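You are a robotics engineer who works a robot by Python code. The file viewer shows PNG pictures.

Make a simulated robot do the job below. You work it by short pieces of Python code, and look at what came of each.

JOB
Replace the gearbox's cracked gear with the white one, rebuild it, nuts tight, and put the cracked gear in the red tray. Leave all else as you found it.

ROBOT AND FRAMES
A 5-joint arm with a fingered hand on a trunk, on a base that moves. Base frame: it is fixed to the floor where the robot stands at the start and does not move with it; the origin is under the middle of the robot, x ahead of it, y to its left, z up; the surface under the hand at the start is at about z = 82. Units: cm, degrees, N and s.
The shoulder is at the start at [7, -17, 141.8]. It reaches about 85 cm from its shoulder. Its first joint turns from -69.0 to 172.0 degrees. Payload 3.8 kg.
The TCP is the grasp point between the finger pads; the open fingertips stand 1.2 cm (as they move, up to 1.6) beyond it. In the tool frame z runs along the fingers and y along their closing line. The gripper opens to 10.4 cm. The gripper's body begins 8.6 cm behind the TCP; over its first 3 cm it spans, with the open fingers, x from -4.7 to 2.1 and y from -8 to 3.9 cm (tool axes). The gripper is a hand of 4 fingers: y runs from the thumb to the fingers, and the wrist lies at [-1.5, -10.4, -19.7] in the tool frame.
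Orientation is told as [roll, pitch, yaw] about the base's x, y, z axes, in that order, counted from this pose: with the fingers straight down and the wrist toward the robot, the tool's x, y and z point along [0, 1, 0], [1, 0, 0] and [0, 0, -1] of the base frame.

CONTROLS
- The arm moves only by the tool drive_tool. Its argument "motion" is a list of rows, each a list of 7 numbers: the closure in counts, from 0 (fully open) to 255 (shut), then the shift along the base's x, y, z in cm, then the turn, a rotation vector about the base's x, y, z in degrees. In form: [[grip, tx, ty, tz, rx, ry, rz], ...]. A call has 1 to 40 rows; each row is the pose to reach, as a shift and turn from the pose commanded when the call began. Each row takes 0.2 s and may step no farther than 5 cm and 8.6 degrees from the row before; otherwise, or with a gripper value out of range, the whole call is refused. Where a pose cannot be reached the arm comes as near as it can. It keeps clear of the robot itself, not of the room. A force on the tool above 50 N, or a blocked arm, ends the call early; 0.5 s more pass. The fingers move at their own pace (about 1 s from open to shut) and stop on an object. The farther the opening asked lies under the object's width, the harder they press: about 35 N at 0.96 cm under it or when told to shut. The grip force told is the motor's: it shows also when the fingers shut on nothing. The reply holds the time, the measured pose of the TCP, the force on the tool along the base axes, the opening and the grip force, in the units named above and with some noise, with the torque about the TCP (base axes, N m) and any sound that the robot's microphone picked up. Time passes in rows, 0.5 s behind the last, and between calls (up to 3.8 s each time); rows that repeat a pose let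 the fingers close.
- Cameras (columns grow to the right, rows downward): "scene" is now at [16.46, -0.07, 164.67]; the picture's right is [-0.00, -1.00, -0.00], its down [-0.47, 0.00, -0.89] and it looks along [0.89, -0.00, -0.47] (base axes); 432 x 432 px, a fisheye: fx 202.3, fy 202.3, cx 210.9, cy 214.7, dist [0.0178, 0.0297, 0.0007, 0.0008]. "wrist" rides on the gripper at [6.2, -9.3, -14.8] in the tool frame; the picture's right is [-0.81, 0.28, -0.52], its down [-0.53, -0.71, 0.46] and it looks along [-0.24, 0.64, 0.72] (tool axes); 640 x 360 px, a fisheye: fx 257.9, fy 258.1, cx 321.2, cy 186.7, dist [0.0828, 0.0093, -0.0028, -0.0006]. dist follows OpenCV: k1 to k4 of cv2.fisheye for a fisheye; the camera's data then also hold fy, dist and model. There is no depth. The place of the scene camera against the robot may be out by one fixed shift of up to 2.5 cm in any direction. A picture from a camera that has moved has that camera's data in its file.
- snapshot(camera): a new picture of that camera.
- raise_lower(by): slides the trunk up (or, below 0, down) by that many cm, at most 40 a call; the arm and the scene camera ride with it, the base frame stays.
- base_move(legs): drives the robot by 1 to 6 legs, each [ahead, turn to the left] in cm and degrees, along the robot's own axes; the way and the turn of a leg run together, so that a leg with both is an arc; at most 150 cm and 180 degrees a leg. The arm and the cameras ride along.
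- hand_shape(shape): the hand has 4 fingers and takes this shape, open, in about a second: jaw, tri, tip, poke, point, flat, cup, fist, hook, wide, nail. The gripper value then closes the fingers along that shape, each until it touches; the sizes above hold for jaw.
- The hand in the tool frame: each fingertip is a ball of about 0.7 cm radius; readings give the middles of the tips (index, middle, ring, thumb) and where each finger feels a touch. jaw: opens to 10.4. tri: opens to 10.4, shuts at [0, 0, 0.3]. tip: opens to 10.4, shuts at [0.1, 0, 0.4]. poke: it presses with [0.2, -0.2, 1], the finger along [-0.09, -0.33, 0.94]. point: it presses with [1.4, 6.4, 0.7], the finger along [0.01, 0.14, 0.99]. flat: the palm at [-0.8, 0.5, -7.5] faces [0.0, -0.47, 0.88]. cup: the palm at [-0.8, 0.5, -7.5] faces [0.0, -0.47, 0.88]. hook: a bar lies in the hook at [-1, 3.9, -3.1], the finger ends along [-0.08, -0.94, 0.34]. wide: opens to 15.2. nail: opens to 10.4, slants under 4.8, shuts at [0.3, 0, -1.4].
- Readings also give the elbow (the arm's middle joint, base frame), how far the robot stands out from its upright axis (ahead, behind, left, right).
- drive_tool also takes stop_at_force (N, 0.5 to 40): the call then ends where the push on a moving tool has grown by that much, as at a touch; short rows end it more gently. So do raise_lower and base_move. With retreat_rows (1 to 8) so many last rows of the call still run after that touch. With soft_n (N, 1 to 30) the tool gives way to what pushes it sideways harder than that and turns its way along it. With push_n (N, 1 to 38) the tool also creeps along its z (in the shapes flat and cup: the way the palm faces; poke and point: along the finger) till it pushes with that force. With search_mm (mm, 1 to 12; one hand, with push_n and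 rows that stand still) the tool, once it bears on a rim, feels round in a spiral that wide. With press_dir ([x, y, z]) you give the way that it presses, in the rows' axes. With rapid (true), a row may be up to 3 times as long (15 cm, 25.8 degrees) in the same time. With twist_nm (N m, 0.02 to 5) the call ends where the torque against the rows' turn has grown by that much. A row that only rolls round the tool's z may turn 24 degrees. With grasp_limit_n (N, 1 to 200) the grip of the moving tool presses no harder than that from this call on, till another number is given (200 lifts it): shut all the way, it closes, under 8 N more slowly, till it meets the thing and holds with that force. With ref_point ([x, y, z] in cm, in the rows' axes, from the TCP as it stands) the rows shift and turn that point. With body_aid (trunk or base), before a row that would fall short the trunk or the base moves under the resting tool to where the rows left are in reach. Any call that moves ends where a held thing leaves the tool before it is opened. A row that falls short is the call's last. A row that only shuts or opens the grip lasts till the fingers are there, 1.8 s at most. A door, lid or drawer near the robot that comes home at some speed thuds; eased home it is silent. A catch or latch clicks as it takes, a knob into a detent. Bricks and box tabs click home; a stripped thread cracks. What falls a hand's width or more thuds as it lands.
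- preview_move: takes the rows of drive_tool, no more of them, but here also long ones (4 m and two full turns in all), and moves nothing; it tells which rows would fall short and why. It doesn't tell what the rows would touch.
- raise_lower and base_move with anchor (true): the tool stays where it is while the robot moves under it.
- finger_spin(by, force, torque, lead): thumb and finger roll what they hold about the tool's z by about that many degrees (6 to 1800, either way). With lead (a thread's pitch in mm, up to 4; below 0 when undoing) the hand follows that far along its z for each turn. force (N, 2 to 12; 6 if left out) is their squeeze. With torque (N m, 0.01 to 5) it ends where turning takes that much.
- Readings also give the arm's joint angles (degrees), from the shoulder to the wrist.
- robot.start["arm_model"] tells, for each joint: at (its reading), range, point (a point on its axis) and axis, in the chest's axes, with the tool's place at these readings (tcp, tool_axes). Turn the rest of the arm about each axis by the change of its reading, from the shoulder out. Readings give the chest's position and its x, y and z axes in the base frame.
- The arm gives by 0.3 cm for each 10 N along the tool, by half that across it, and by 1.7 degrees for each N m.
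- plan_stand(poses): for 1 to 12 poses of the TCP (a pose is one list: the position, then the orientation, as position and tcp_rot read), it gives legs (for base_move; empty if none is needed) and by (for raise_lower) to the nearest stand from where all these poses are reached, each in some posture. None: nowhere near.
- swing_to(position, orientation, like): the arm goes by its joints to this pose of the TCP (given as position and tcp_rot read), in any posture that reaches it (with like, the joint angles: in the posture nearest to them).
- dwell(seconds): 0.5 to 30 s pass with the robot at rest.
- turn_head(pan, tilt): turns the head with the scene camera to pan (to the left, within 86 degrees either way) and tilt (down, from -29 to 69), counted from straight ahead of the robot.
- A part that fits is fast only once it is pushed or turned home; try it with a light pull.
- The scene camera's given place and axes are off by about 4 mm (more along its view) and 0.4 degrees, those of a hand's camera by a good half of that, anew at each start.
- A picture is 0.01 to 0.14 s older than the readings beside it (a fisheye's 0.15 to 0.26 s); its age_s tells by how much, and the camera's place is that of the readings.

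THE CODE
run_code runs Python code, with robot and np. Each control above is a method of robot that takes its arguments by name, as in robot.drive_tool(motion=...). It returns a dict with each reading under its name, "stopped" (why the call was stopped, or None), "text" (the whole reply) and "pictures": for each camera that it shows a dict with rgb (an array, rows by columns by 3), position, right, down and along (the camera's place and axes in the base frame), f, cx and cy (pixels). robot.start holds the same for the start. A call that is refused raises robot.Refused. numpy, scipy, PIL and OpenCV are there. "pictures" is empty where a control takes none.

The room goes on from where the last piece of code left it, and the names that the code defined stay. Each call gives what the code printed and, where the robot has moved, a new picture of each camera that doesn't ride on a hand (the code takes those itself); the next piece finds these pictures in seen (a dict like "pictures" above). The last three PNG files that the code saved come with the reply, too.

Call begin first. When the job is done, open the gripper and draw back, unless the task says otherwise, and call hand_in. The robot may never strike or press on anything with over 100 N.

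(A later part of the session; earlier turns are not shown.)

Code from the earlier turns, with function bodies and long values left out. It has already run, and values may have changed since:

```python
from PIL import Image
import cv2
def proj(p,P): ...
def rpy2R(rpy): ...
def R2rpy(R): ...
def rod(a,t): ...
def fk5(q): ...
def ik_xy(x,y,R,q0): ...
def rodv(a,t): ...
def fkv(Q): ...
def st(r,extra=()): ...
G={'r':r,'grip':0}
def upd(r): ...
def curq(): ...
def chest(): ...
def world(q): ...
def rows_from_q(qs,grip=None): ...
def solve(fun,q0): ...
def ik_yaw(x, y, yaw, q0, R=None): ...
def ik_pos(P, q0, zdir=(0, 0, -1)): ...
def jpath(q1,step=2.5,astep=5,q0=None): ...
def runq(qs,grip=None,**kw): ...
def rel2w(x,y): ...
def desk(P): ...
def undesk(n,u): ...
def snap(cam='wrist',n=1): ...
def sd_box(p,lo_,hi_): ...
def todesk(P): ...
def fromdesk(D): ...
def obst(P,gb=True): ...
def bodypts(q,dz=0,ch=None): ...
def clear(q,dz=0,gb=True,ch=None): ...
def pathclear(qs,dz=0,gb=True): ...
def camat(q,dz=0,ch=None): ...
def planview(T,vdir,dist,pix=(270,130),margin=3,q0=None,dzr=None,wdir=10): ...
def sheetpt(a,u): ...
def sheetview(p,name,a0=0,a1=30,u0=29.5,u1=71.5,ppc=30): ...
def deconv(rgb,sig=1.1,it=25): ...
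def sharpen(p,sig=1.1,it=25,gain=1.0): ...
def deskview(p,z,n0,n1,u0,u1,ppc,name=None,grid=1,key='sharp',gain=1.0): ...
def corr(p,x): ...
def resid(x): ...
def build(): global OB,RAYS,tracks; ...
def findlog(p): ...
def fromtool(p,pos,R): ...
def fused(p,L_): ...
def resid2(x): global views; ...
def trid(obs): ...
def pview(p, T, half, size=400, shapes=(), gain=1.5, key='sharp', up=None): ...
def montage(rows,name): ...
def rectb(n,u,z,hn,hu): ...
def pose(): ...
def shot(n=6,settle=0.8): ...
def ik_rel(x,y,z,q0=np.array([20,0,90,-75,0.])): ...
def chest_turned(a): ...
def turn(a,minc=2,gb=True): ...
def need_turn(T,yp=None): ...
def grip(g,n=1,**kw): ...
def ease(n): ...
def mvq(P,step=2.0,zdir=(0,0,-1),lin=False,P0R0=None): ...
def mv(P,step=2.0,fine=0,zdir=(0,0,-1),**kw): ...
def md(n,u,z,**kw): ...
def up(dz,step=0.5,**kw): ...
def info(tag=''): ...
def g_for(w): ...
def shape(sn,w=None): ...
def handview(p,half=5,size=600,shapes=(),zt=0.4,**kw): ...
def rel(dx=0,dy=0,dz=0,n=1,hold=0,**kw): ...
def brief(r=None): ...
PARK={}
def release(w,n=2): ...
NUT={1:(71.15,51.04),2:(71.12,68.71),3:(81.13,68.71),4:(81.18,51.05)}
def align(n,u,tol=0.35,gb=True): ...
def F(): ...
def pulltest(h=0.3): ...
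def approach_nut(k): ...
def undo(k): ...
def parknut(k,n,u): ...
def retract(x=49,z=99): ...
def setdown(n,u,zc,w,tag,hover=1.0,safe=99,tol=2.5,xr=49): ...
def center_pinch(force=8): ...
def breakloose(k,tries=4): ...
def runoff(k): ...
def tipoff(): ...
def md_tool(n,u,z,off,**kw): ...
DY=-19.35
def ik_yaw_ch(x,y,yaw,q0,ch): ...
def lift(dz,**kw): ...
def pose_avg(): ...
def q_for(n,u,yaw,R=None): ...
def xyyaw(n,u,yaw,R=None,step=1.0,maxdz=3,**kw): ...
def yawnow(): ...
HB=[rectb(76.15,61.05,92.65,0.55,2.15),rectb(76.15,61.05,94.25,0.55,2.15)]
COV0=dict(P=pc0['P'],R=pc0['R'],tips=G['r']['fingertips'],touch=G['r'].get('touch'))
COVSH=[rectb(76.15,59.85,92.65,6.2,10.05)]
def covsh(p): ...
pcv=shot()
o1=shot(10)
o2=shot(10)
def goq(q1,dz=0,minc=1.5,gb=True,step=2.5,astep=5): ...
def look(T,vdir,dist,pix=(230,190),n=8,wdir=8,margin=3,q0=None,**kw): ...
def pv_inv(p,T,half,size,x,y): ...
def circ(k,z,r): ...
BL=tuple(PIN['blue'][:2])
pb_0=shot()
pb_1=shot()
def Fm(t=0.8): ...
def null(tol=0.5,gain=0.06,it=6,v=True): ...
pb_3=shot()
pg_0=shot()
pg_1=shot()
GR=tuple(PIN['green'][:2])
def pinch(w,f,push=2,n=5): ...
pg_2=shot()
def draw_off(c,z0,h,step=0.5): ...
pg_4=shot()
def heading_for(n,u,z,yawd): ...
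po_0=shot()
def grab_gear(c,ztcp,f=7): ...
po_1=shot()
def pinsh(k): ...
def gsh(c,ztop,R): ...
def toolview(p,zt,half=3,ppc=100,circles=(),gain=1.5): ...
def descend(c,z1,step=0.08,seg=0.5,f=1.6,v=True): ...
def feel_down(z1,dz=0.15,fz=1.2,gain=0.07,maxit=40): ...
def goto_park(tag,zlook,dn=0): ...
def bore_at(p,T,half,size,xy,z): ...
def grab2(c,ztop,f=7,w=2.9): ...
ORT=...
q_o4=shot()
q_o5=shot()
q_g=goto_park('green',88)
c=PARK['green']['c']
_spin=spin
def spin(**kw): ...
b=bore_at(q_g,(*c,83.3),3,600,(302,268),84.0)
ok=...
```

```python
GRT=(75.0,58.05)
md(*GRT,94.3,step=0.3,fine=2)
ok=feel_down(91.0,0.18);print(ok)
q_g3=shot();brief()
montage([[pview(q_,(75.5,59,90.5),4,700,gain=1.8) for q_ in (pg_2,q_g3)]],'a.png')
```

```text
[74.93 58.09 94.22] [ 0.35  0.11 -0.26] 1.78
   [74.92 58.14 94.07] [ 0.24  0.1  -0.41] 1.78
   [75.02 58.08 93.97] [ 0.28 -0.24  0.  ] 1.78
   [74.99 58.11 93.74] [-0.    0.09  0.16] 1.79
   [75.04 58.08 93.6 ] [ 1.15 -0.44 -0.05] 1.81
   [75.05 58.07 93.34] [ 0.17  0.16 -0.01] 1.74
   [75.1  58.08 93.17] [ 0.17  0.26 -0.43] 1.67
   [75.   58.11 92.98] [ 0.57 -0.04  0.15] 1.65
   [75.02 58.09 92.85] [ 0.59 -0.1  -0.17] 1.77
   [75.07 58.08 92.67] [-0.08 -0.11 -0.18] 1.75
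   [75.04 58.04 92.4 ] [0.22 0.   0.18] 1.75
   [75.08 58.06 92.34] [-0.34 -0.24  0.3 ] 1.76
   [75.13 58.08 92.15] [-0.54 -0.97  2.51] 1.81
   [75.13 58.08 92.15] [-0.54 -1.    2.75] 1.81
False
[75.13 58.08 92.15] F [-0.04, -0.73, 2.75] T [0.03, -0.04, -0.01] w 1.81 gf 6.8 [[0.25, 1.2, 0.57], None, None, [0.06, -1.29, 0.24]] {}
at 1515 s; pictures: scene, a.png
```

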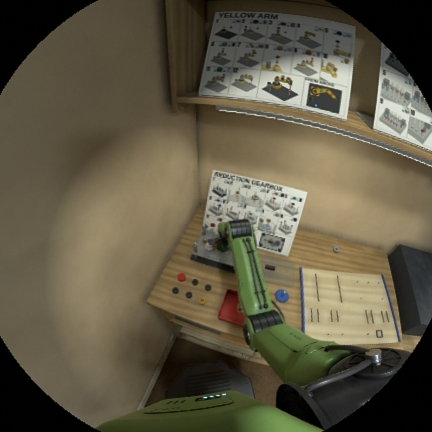

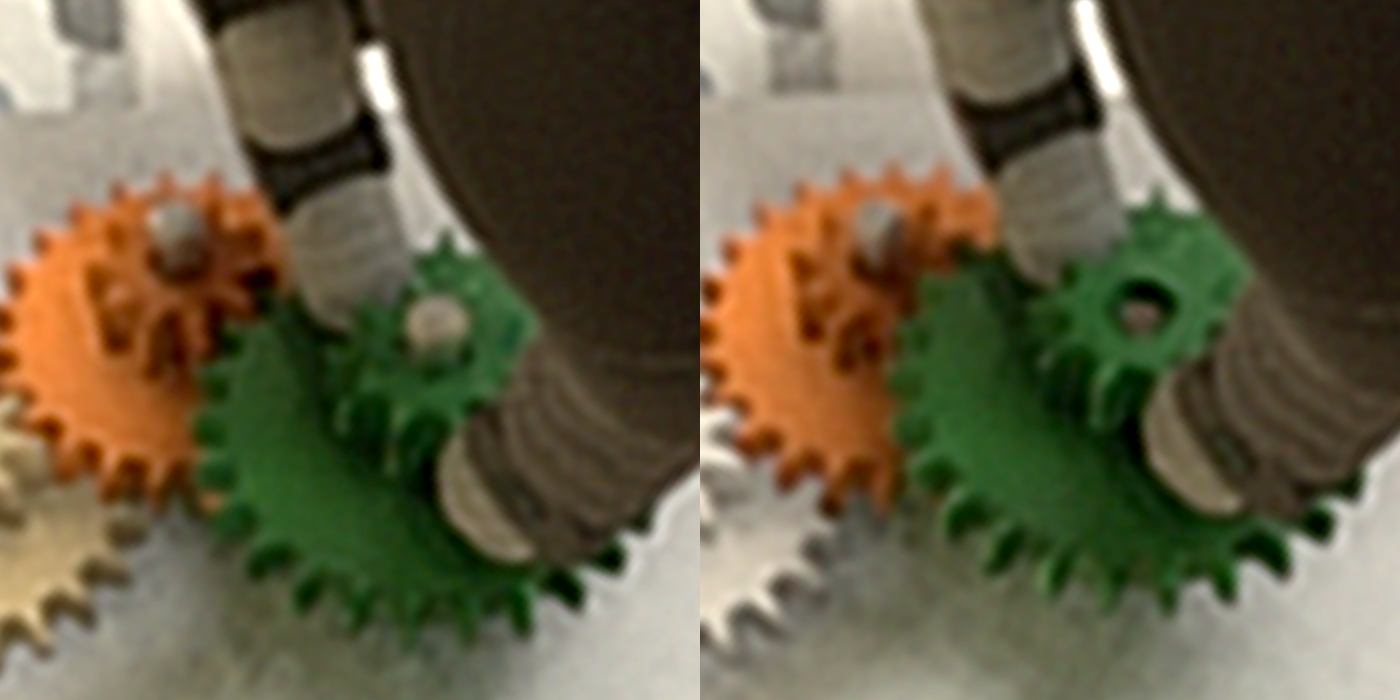

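```python
rel(dx=-0.05,dy=-0.03,dz=0.22,hold=2);print(Fm());brief()
r=spin(by=8,force=3)
q_g4=shot();brief()
montage([[pview(q_,(75.5,59,90.5),4,700,gain=1.8) for q_ in (pg_1,q_g4)]],'a.png')
```

```text
[ 0.02  0.67 -0.49]
[75.18 58.08 92.34] F [0.02, 0.67, -0.49] T [0.0, -0.01, 0.01] w 1.8 gf 7.2 [[0.06, 1.02, 0.37], None, None, [0.08, -1.31, 0.29]] {}
spin {'by': 8, 'force': 3} rolled 5.0 strokes 2 stop: it turns too hard, or the strokes slip, at about 0.00 N m z 92.34 w 2.73 gf 0.0 {}
[75.18 58.06 92.34] F [0.17, -0.06, 0.05] T [0.05, 0.03, -0.03] w 2.66 gf 0.1 None {}
at 1522 s; pictures: scene, a.png
```

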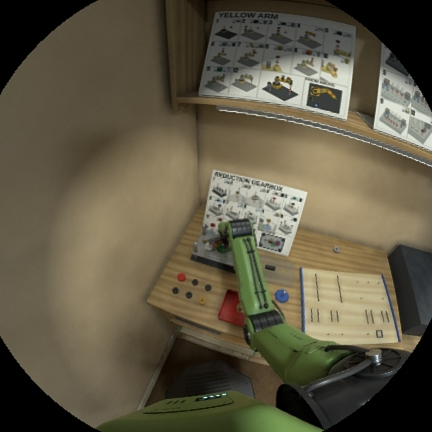

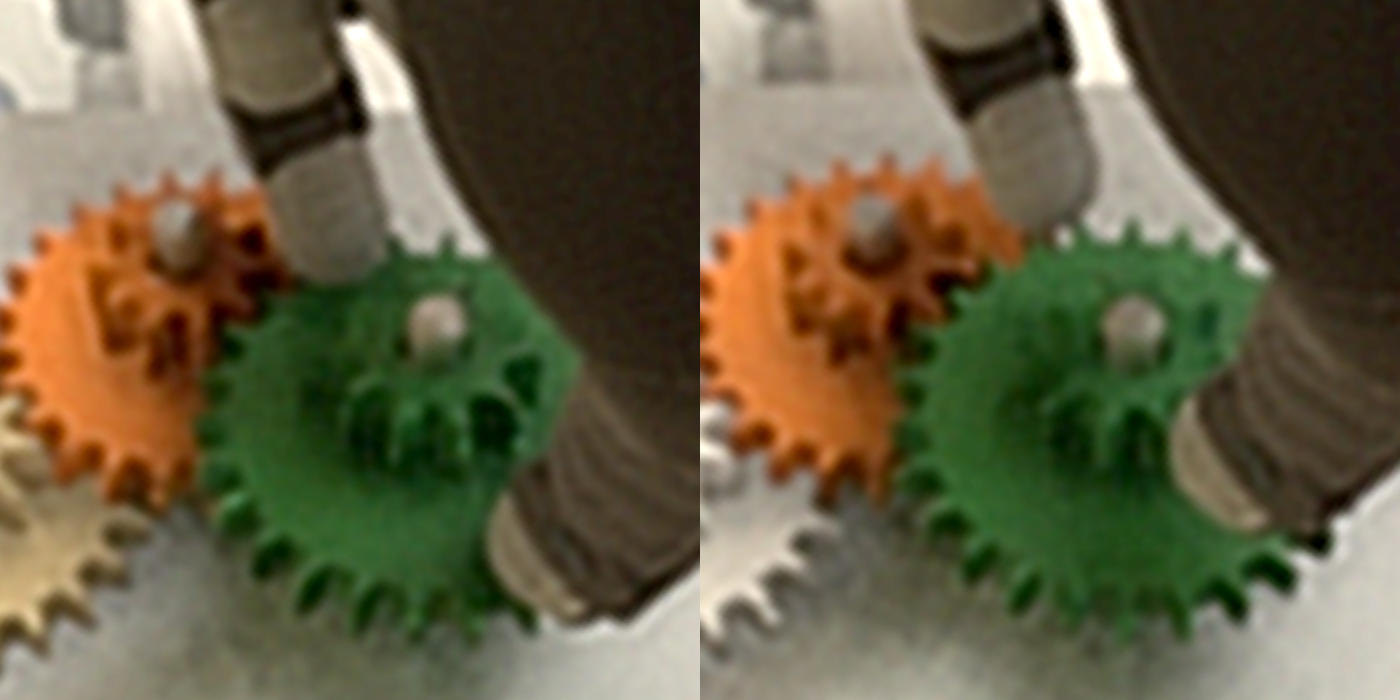

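```python
md(*GRT,94,step=0.5);md(*GRT,96);q_g5=shot()
md(*GRT,100);retract(52,101);shape('tri',2.8)
q_b=goto_park('blue',89.5,dn=-1.5)
c=PARK['blue']['c']
montage([[pview(pg_0,(75.5,60,90),6,600,gain=1.5),pview(q_g5,(75.5,60,90),6,600,gain=1.5)],[pview(q_b,(*c,84),3.5,600,gain=1.6,shapes=[(*c,86.3,0.5),(*c,83.65,0.65),(*c,82.85,2.8)]),deskview(q_b,82.85,c[0]-3.75,c[0]+3.75,c[1]-3.75,c[1]+3.75,80)[:600,:600]]],'a.png');print(c)
```

```text
heading [26.52, 34.45, -13.7] left -0.16
(np.float64(64.99995176543958), np.float64(29.982068807343257))
at 1539 s; pictures: scene, a.png
```

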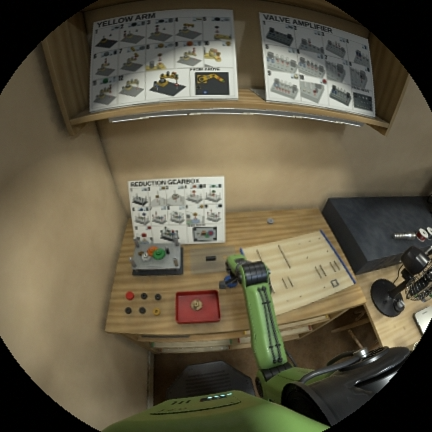

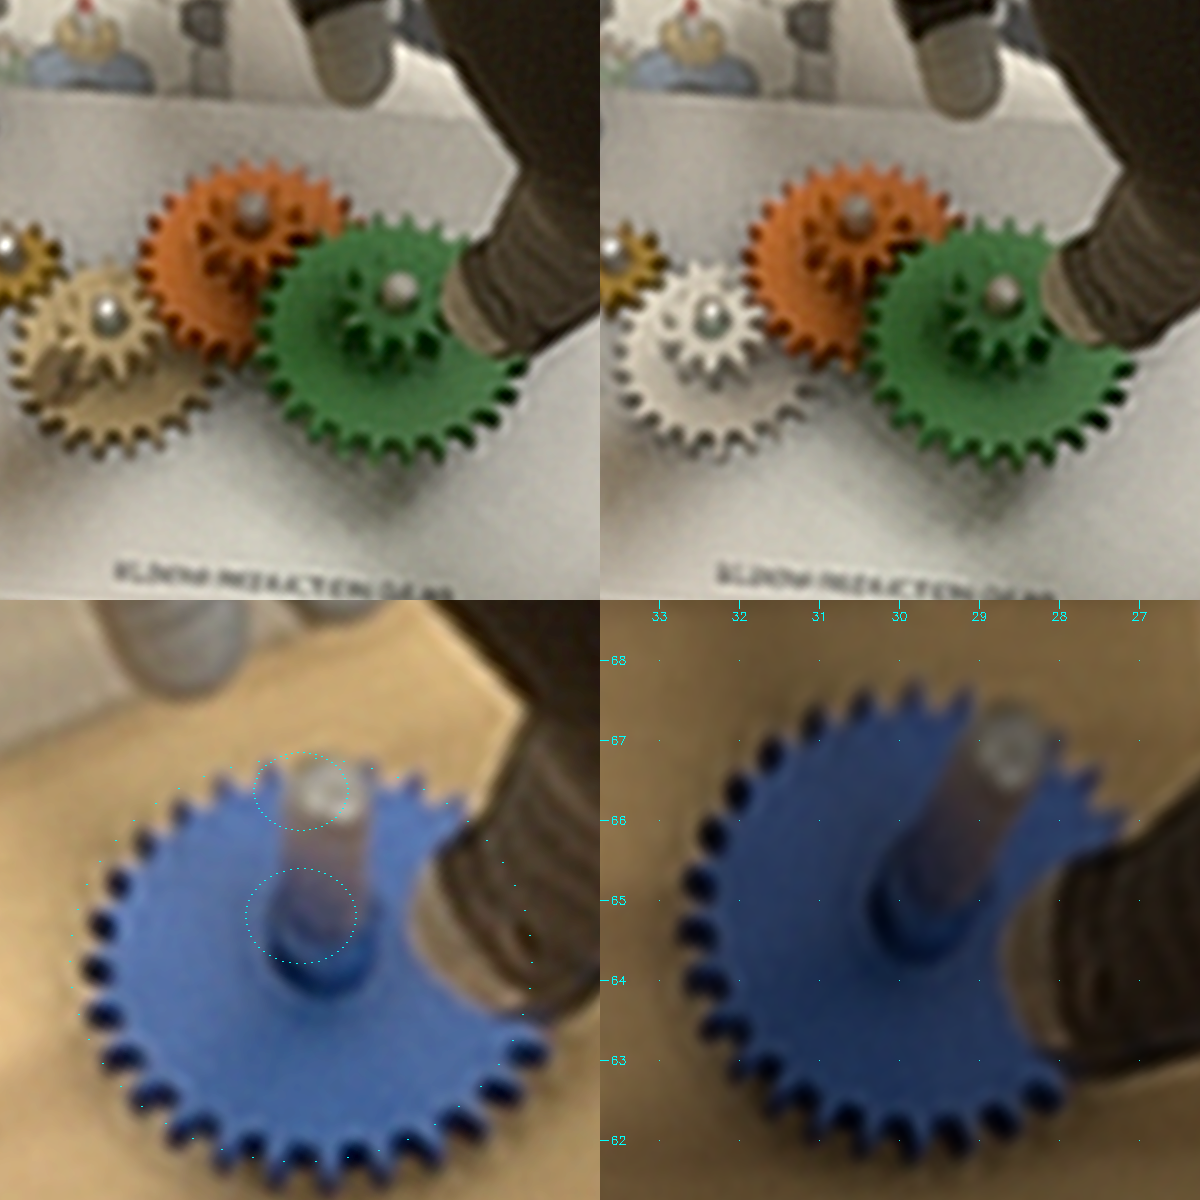

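```python
c=(64.87,29.77)
md(*c,89);md(*c,85.35,step=0.6,fine=2,stop_at_force=3);brief()
grip(g_for(0),4,grasp_limit_n=7);upd(robot.dwell(seconds=0.6));brief()
q_b1=shot()
P=todesk(pose()[0]);ok=draw_off(P[:2],P[2],1.0)
if ok:
    up(14.6,1.5);retract(52,101);align(*BL)
    BLT=(76.9,54.76);md(*BLT,100);md(*BLT,96.1,step=1.0,fine=2);q_b2=shot();info()
    montage([[toolview(q_,2.5,3.4,68,[(0,0,2.8),(0,0,2.4)],2.0) for q_ in (pb_1,q_b1,q_b2)],[toolview(pb_3,2.5,3.4,68,[(0,0,2.8),(0,0,2.4)],2.0),toolview(pb_0,2.5,3.4,68,[(0,0.2,2.8),(0,0.2,2.4)],2.0),cv2.resize(pview(q_b2,(*BL,92),4,463,shapes=pinsh('blue')),(463,463))]],'a.png')
```

```text
[64.86 29.78 85.33] F [-0.2, -0.11, 0.05] T [0.0, 0.0, -0.01] w 2.66 gf 0.0 None {}
[64.86 29.78 85.33] F [0.05, -0.04, 0.21] T [-0.02, -0.01, -0.02] w 0.05 gf 4.2 [[0.31, 0.18, 0.3], [-0.47, 0.58, 0.41], None, [0.04, -0.24, 0.32]] {}
[64.86 29.78 86.41] F [0.0, -0.7, 0.2] T [0.02, 0.03, -0.01] w 0.03 gf 4.8 [[0.24, 0.38, -1.17], [-0.51, 0.58, 0.47], None, [-0.13, -0.35, 0.34]] {}
heading [25.86, 34.19, 6.9] left -0.08
 t 1561.5 desk [76.88 54.82 96.08] rpy [0.1 0.1 6.5] F [0.0, -0.34, -0.32] T [0.01, 0.0, 0.01] w 0.03 gf 5.1 {'touch': [[0.33, 0.14, 0.24], [-0.6, 0.59, 0.36], None, [-0.08, -0.25, 0.32]]}
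at 1562 s; pictures: scene, a.png
```

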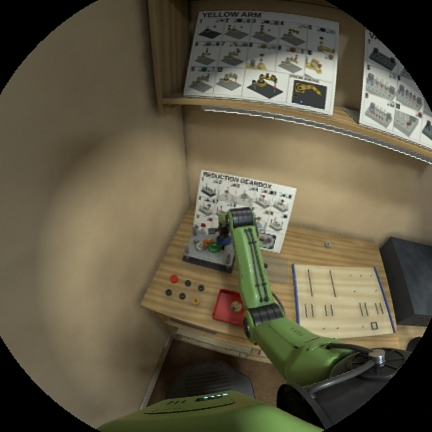

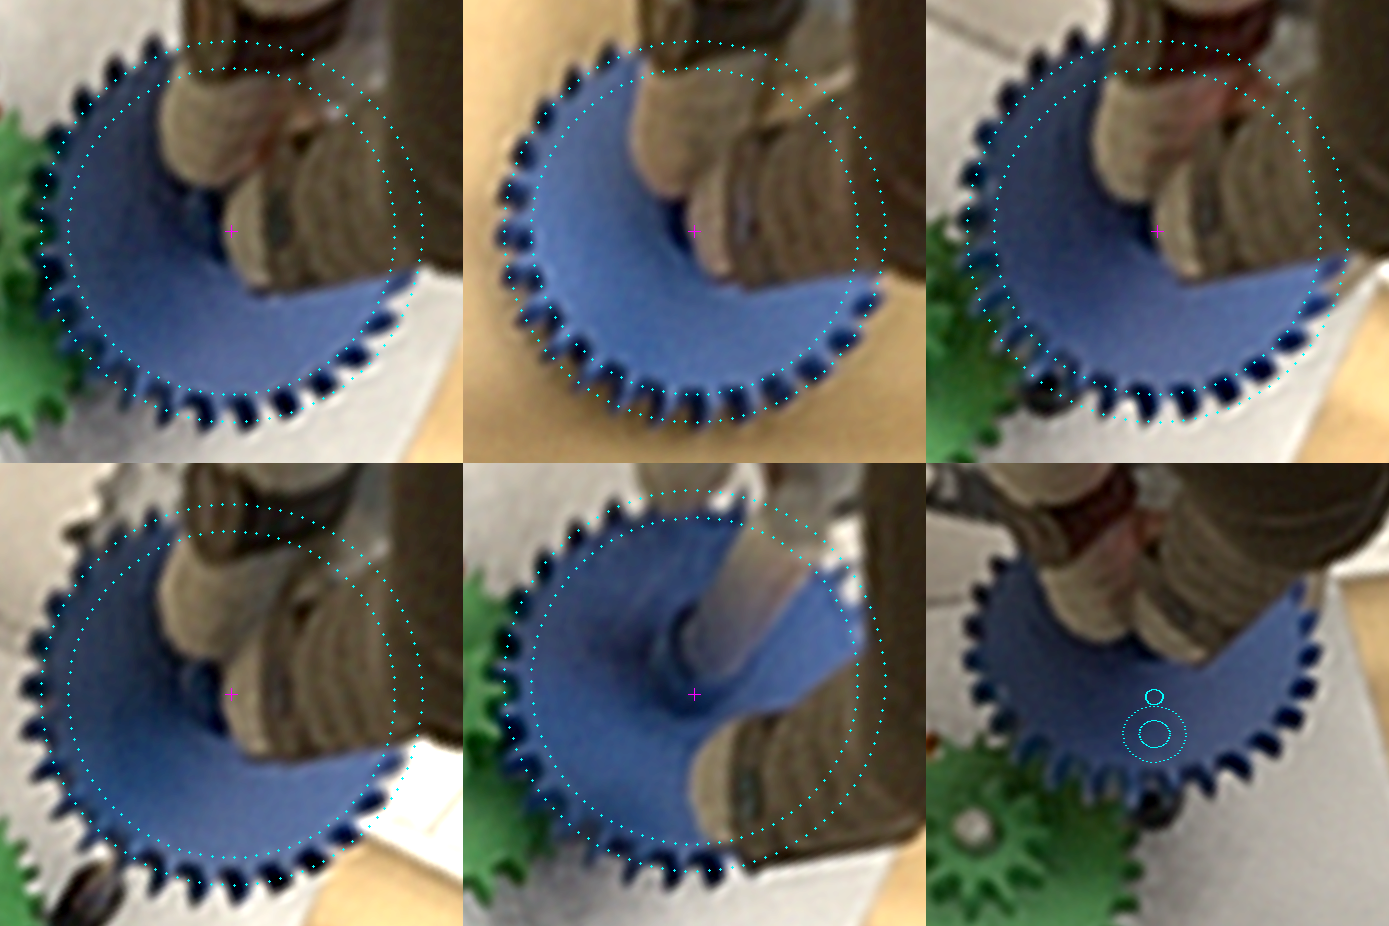

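```python
md(76.8,54.66,95.55,step=0.3,fine=2)
ok=feel_down(93.3,0.15);print(ok)
q_b3=shot();brief()
montage([[pview(q_,(*BL,91.5),4.5,700,gain=1.8,shapes=[circ('blue',91.1,2.8)]) for q_ in (pb_1,q_b3)]],'a.png')
```

```text
[76.79 54.66 95.57] [-0.04 -0.06 -0.3 ] 0.03
   [76.81 54.63 95.4 ] [ 0.12 -0.04 -0.03] 0.03
   [76.91 54.68 95.35] [ 0.28  0.18 -0.05] 0.03
   [76.83 54.61 95.15] [ 0.07  0.2  -0.2 ] 0.03
   [76.69 54.63 95.01] [-0.39  0.27 -0.07] 0.03
   [76.77 54.63 94.84] [-0.15  0.1  -0.15] 0.03
   [76.76 54.69 94.67] [-0.17  0.22  0.01] 0.03
   [76.72 54.6  94.57] [-0.21  0.03 -0.16] 0.03
   [76.71 54.63 94.38] [-0.32  0.1  -0.08] 0.03
   [76.74 54.6  94.26] [-0.25  0.06 -0.04] 0.03
   [76.72 54.55 94.11] [-0.56 -0.63  0.78] 0.03
   [76.78 54.51 93.97] [-0.59 -1.28  2.09] 0.08
   [76.72 54.51 93.93] [-0.23 -0.93  2.03] 0.0
False
[76.71 54.49 93.94] F [-0.56, 0.32, 0.74] T [0.02, 0.02, -0.01] w 0.0 gf 6.7 [None, [-0.4, 0.75, 0.4], None, [0.11, -0.07, 0.25]] {}
at 1583 s; pictures: scene, a.png
```

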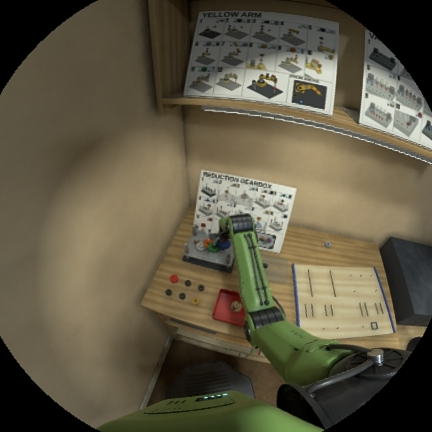

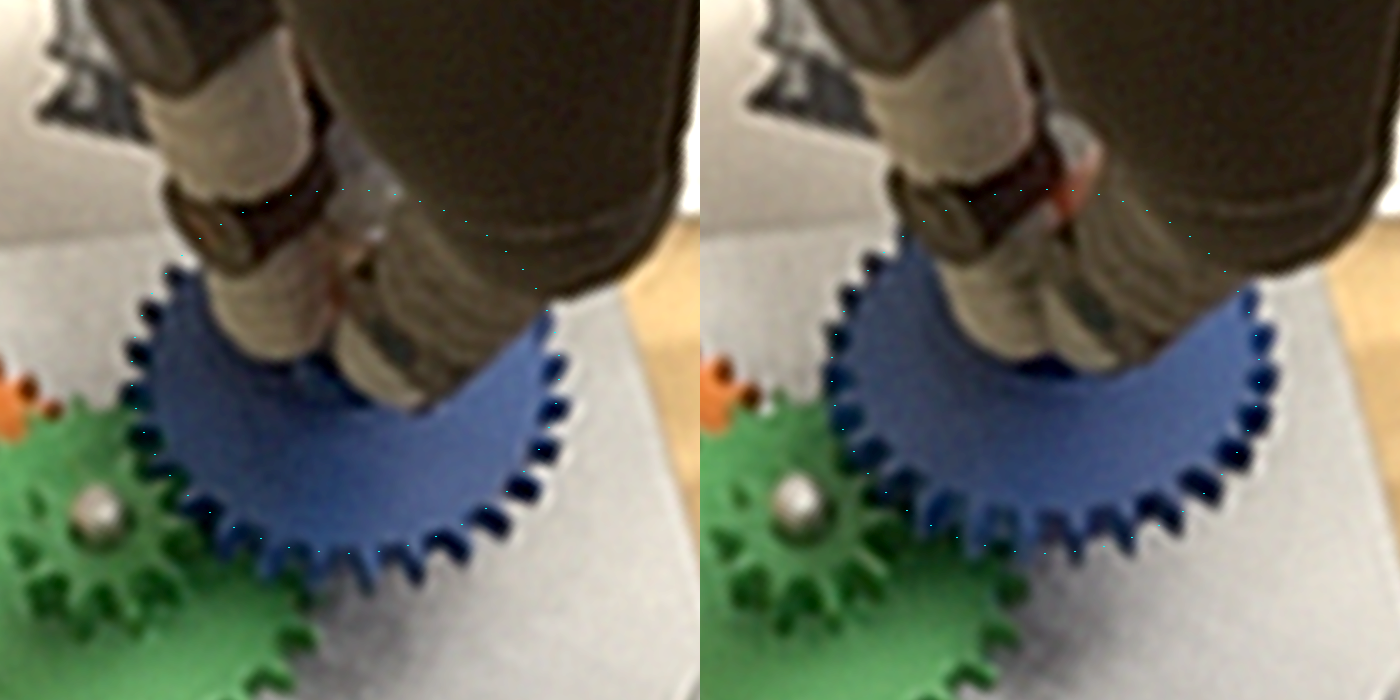

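```python
md(76.75,54.6,94.25,step=0.15);print(Fm());brief()
release(2.6);brief()
md(76.85,54.72,97.2,step=0.5);q_b4=shot()
montage([[pview(q_,(*BL,92),4.5,700,gain=1.8,shapes=[circ('blue',91.1,2.8),circ('blue',94.55,0.5)]) for q_ in (pb_0,q_b4)]],'a.png')
```

```text
[-0.71  0.01  0.01]
[76.86 54.51 94.29] F [-0.71, 0.01, 0.01] T [-0.02, 0.04, -0.01] w 0.0 gf 4.3 [[0.55, 0.63, -0.94], [-0.36, 0.65, 0.44], None, [0.2, -0.07, 0.36]] {}
[76.85 54.54 94.31] F [0.16, 0.17, 0.1] T [0.0, -0.04, -0.02] w 2.63 gf 0.0 None {}
at 1590 s; pictures: scene, a.png
```

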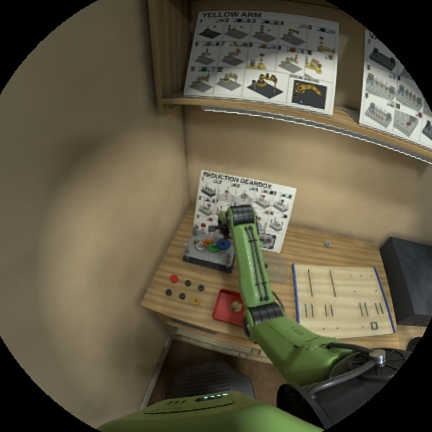

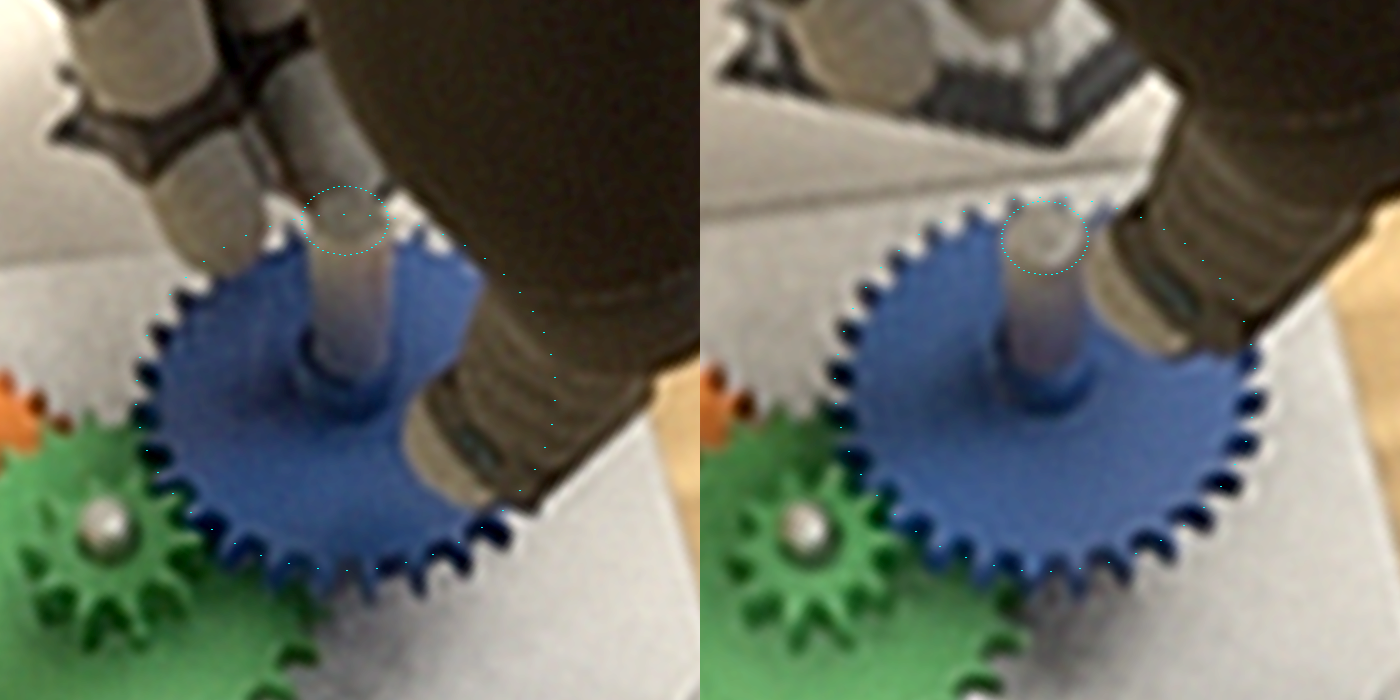

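```python
md(76.85,54.72,100);grip(g_for(6))
md(82,55,97.5,fine=1);n1=shot(10)
md(76,50,97.5);md(76,50,96.5,fine=1);n2=shot(10)
md(76,50,100)
montage([[deskview(q_,89.5,71,81,50.5,68.5,38,gain=1.4,grid=2) for q_ in (o1,n1)],[deskview(q_,89.5,71,81,50.5,68.5,38,gain=1.4,grid=2) for q_ in (o2,n2)]],'a.png')
montage([[pview(q_,(75.5,60,89.5),8,700,gain=1.4) for q_ in (o2,n2)]],'b.png')
```

```text
at 1600 s; pictures: scene, a.png, b.png
```

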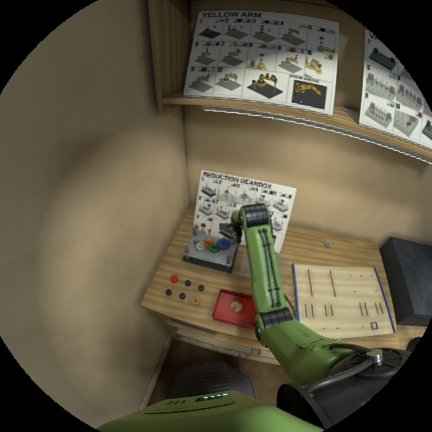

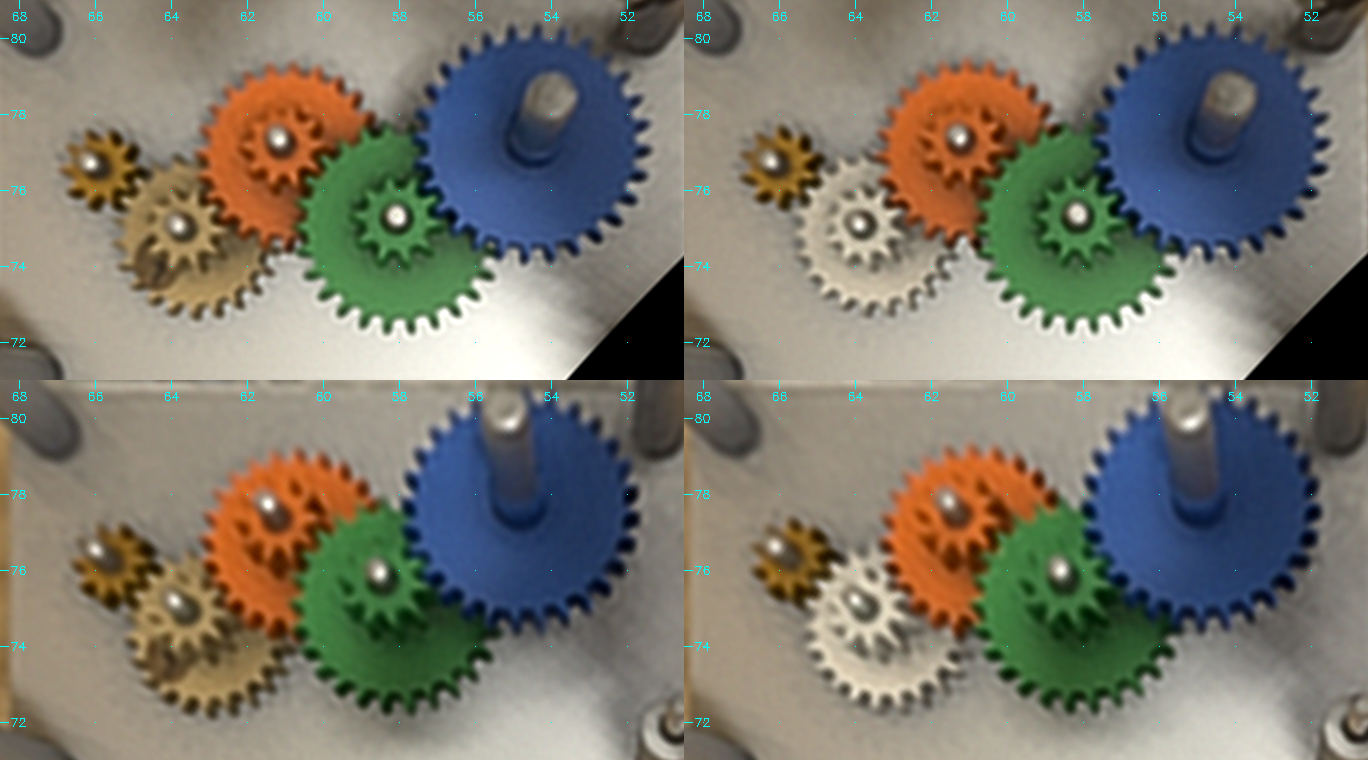

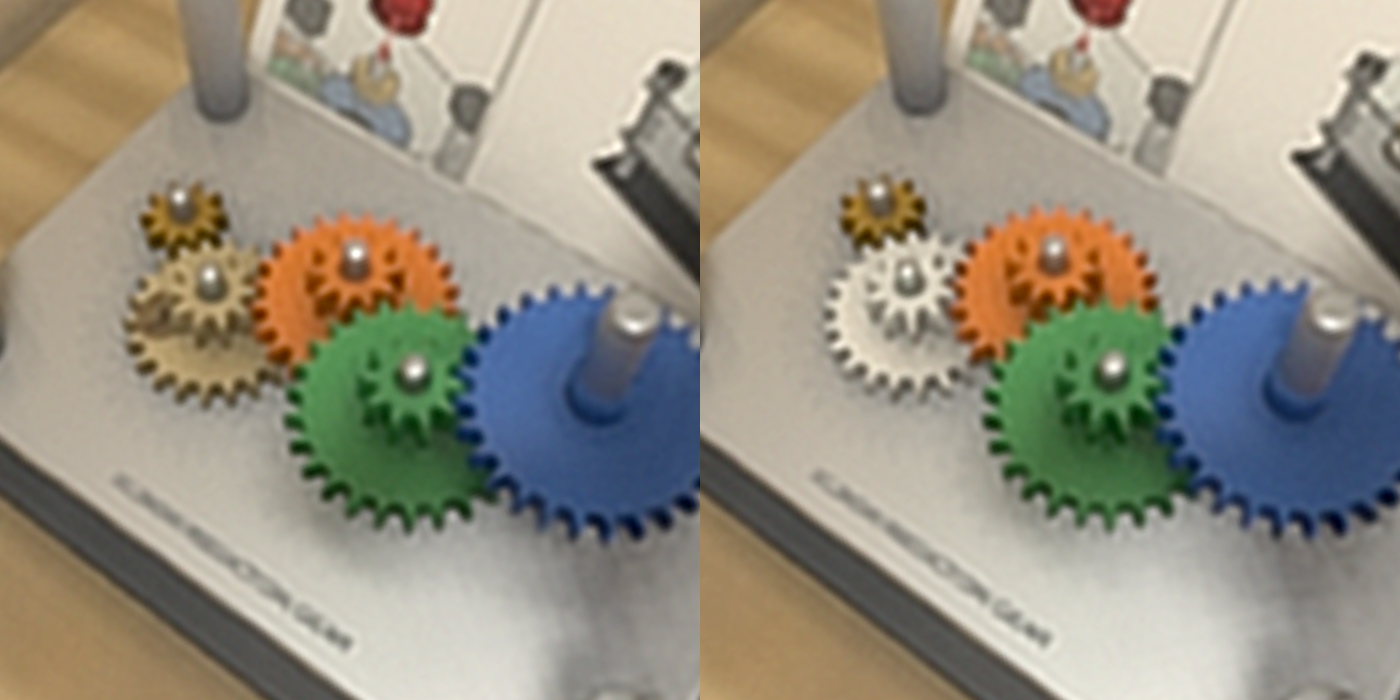

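```python
shape('tri',3.2)
r=goq(PARK['cover']['q'],146-G['r']['chest position'][2]);info()
xyyaw(76.02,36.37,DY);info()
lift(87.5-pose()[0][2]);xyyaw(76.02,36.37,DY);info()
p=shot()
def cover_model(P,R,holes=True):
    out=[]
    polys=COVSH+HB
    for poly in polys:
        W=fromdesk(poly);out.append(todesk(P+((W-COV0['P'])@COV0['R'])@R.T))
    if holes:
        for n,u in NUT.values():
            c_=todesk(P+((fromdesk([n,u,92.65])-COV0['P'])@COV0['R'])@R.T);out.append((*c_,0.38))
    return out
cm=cover_model(PARK['cover']['P'],PARK['cover']['R'])
montage([[pview(p,(76,38,83),11,1000,gain=1.6,shapes=cm)]],'a.png')
```

```text
t 1607.1 desk [76.04 37.16 95.29] rpy [ -0.1   0.2 -18.7] F [0.3, 0.0, 0.8] T [-0.02, 0.04, 0.02] w 3.15 gf 0.0 {}
 t 1608.5 desk [76.09 36.34 94.09] rpy [  0.1  -0.4 -19.2] F [0.08, 0.15, 0.11] T [0.03, 0.0, 0.01] w 3.15 gf 0.1 {}
 t 1611.8 desk [75.97 36.35 87.72] rpy [  0.1   0.2 -19.7] F [0.08, -0.06, -0.06] T [0.0, -0.02, -0.01] w 3.15 gf 0.1 {}
at 1613 s; pictures: scene, a.png
```

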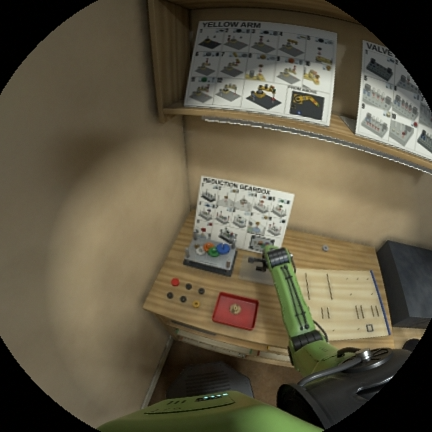

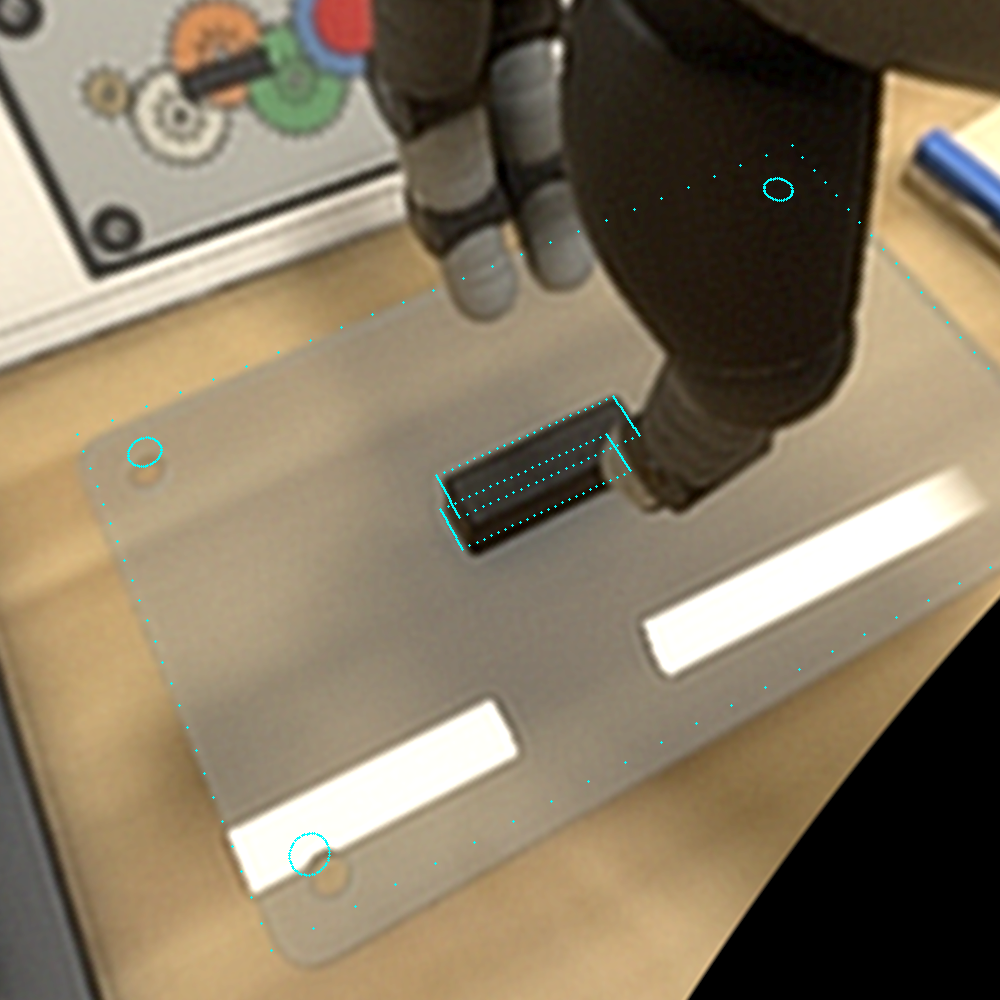

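```python
pcd=p
deskview(pcd,82.47,68,84,25,47,55,'a.png',gain=1.7);
deskview(pcv,82.47,68,84,25,47,55,'b.png',gain=1.7);
```

```text
at 1613 s; pictures: a.png, b.png
```

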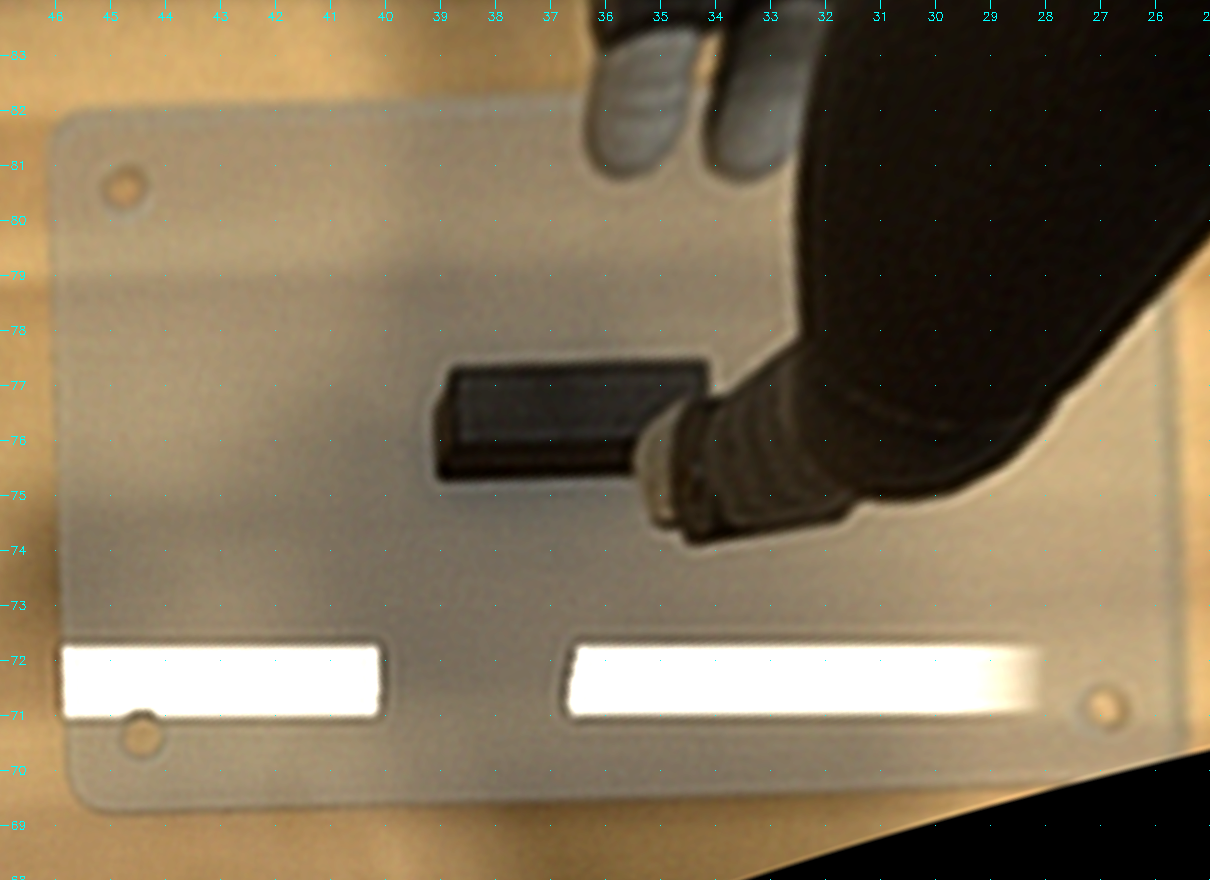

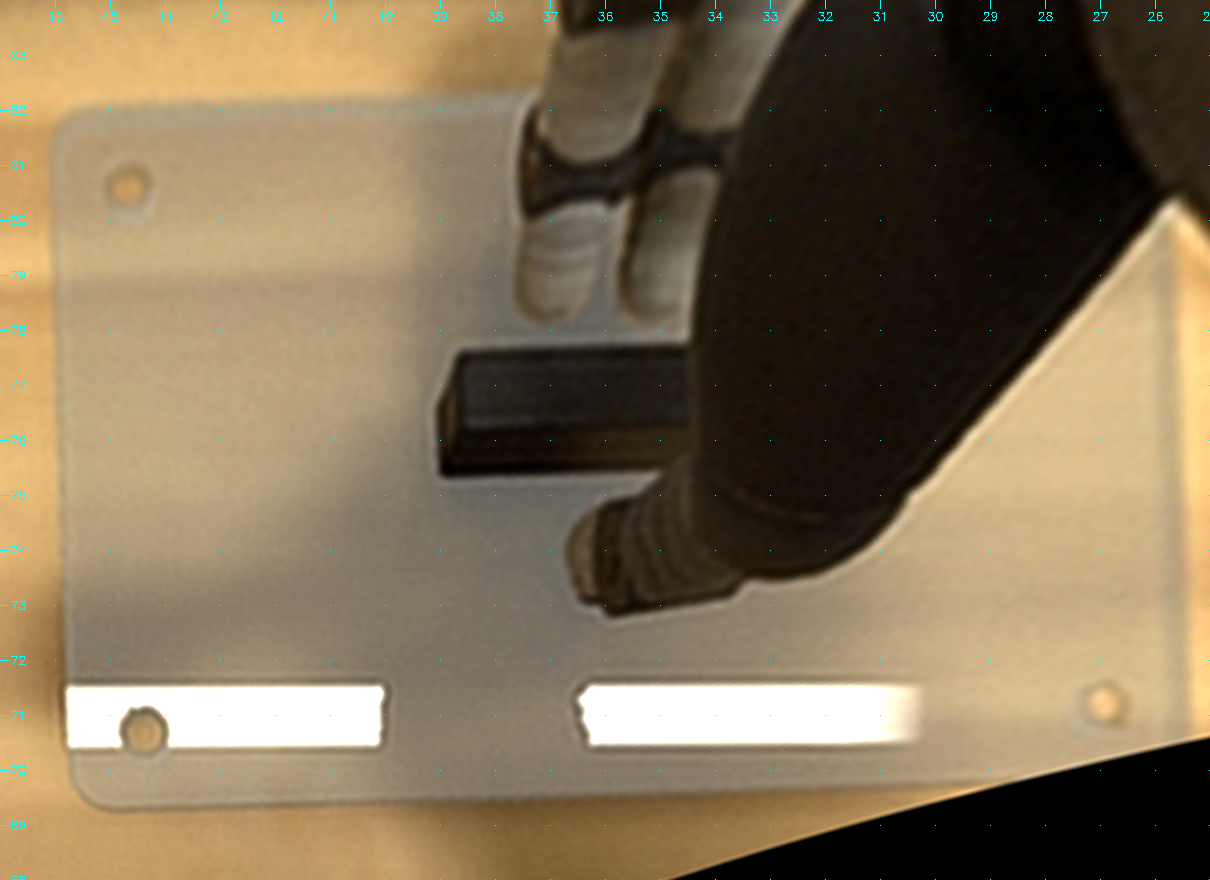

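```python
xyyaw(75.95,36.37,DY);lift(83.85-pose()[0][2],stop_at_force=4);info()
grip(g_for(0.2),4,grasp_limit_n=14);upd(robot.dwell(seconds=0.8));info()
pd0=shot()
lift(2.0);info();pd1=shot()
lift(10.5);info();pd2=shot()
def coverview(p,zt,name=None,ppc=55,gain=1.7):
    ys=np.arange(7,-7,-1/ppc);xs=np.arange(10.5,-11.5,-1/ppc)
    Y,X=np.meshgrid(ys,xs,indexing='ij')
    uv=proj(p,p['P']+np.stack([X,Y,np.full_like(X,zt)],-1)@p['R'].T).astype(np.float32)
    im=np.ascontiguousarray(np.clip(cv2.remap(p['sharp'],uv[...,0],uv[...,1],cv2.INTER_CUBIC)*gain,0,255).astype(np.uint8))
    for x in range(-11,11):
        cv2.putText(im,str(x),(int((10.5-x)*ppc)-6,14),0,0.4,(0,255,255),1)
        for y in range(-6,7):
            cv2.circle(im,(int(round((10.5-x)*ppc)),int(round((7-y)*ppc))),1,(0,255,255),-1)
            if x==10: cv2.putText(im,str(y),(2,int((7-y)*ppc)+4),0,0.4,(0,255,255),1)
    if name: Image.fromarray(im).save(name)
    return im
ZT=pd0['P'][2]-82.47;print(ZT)
coverview(pd0,ZT,'a.png');coverview(pd2,ZT,'b.png');
```

```text
t 1618.1 desk [76.02 36.36 83.82] rpy [  0.1  -0.  -19.3] F [0.06, 0.27, 0.0] T [0.01, -0.03, 0.0] w 3.15 gf 0.0 {}
 t 1621.1 desk [76.02 36.34 83.8 ] rpy [  0.1  -0.1 -19.3] F [0.34, 0.05, 0.09] T [-0.01, -0.03, -0.05] w 0.81 gf 13.9 {'touch': [[0.87, 0.46, 0.4], [-0.86, 0.56, 0.38], None, [0.08, -0.89, 0.27]]}
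 t 1623.7 desk [76.   36.32 85.7 ] rpy [ -0.   -0.1 -19.4] F [0.05, 0.14, -1.75] T [0.0, -0.04, 0.0] w 0.8 gf 13.8 {'touch': [[0.99, 0.54, 0.4], [-0.88, 0.62, 0.36], None, [0.06, -0.88, 0.33]]}
 t 1627.1 desk [76.1  36.46 96.28] rpy [  0.   -0.1 -19.3] F [0.32, -0.08, -1.28] T [0.02, -0.01, 0.02] w 0.73 gf 13.7 {'touch': [[0.78, 0.54, 0.39], [-0.88, 0.53, 0.39], None, [0.0, -0.91, 0.29]]}
1.3319696464209017
at 1628 s; pictures: scene, a.png, b.png
```

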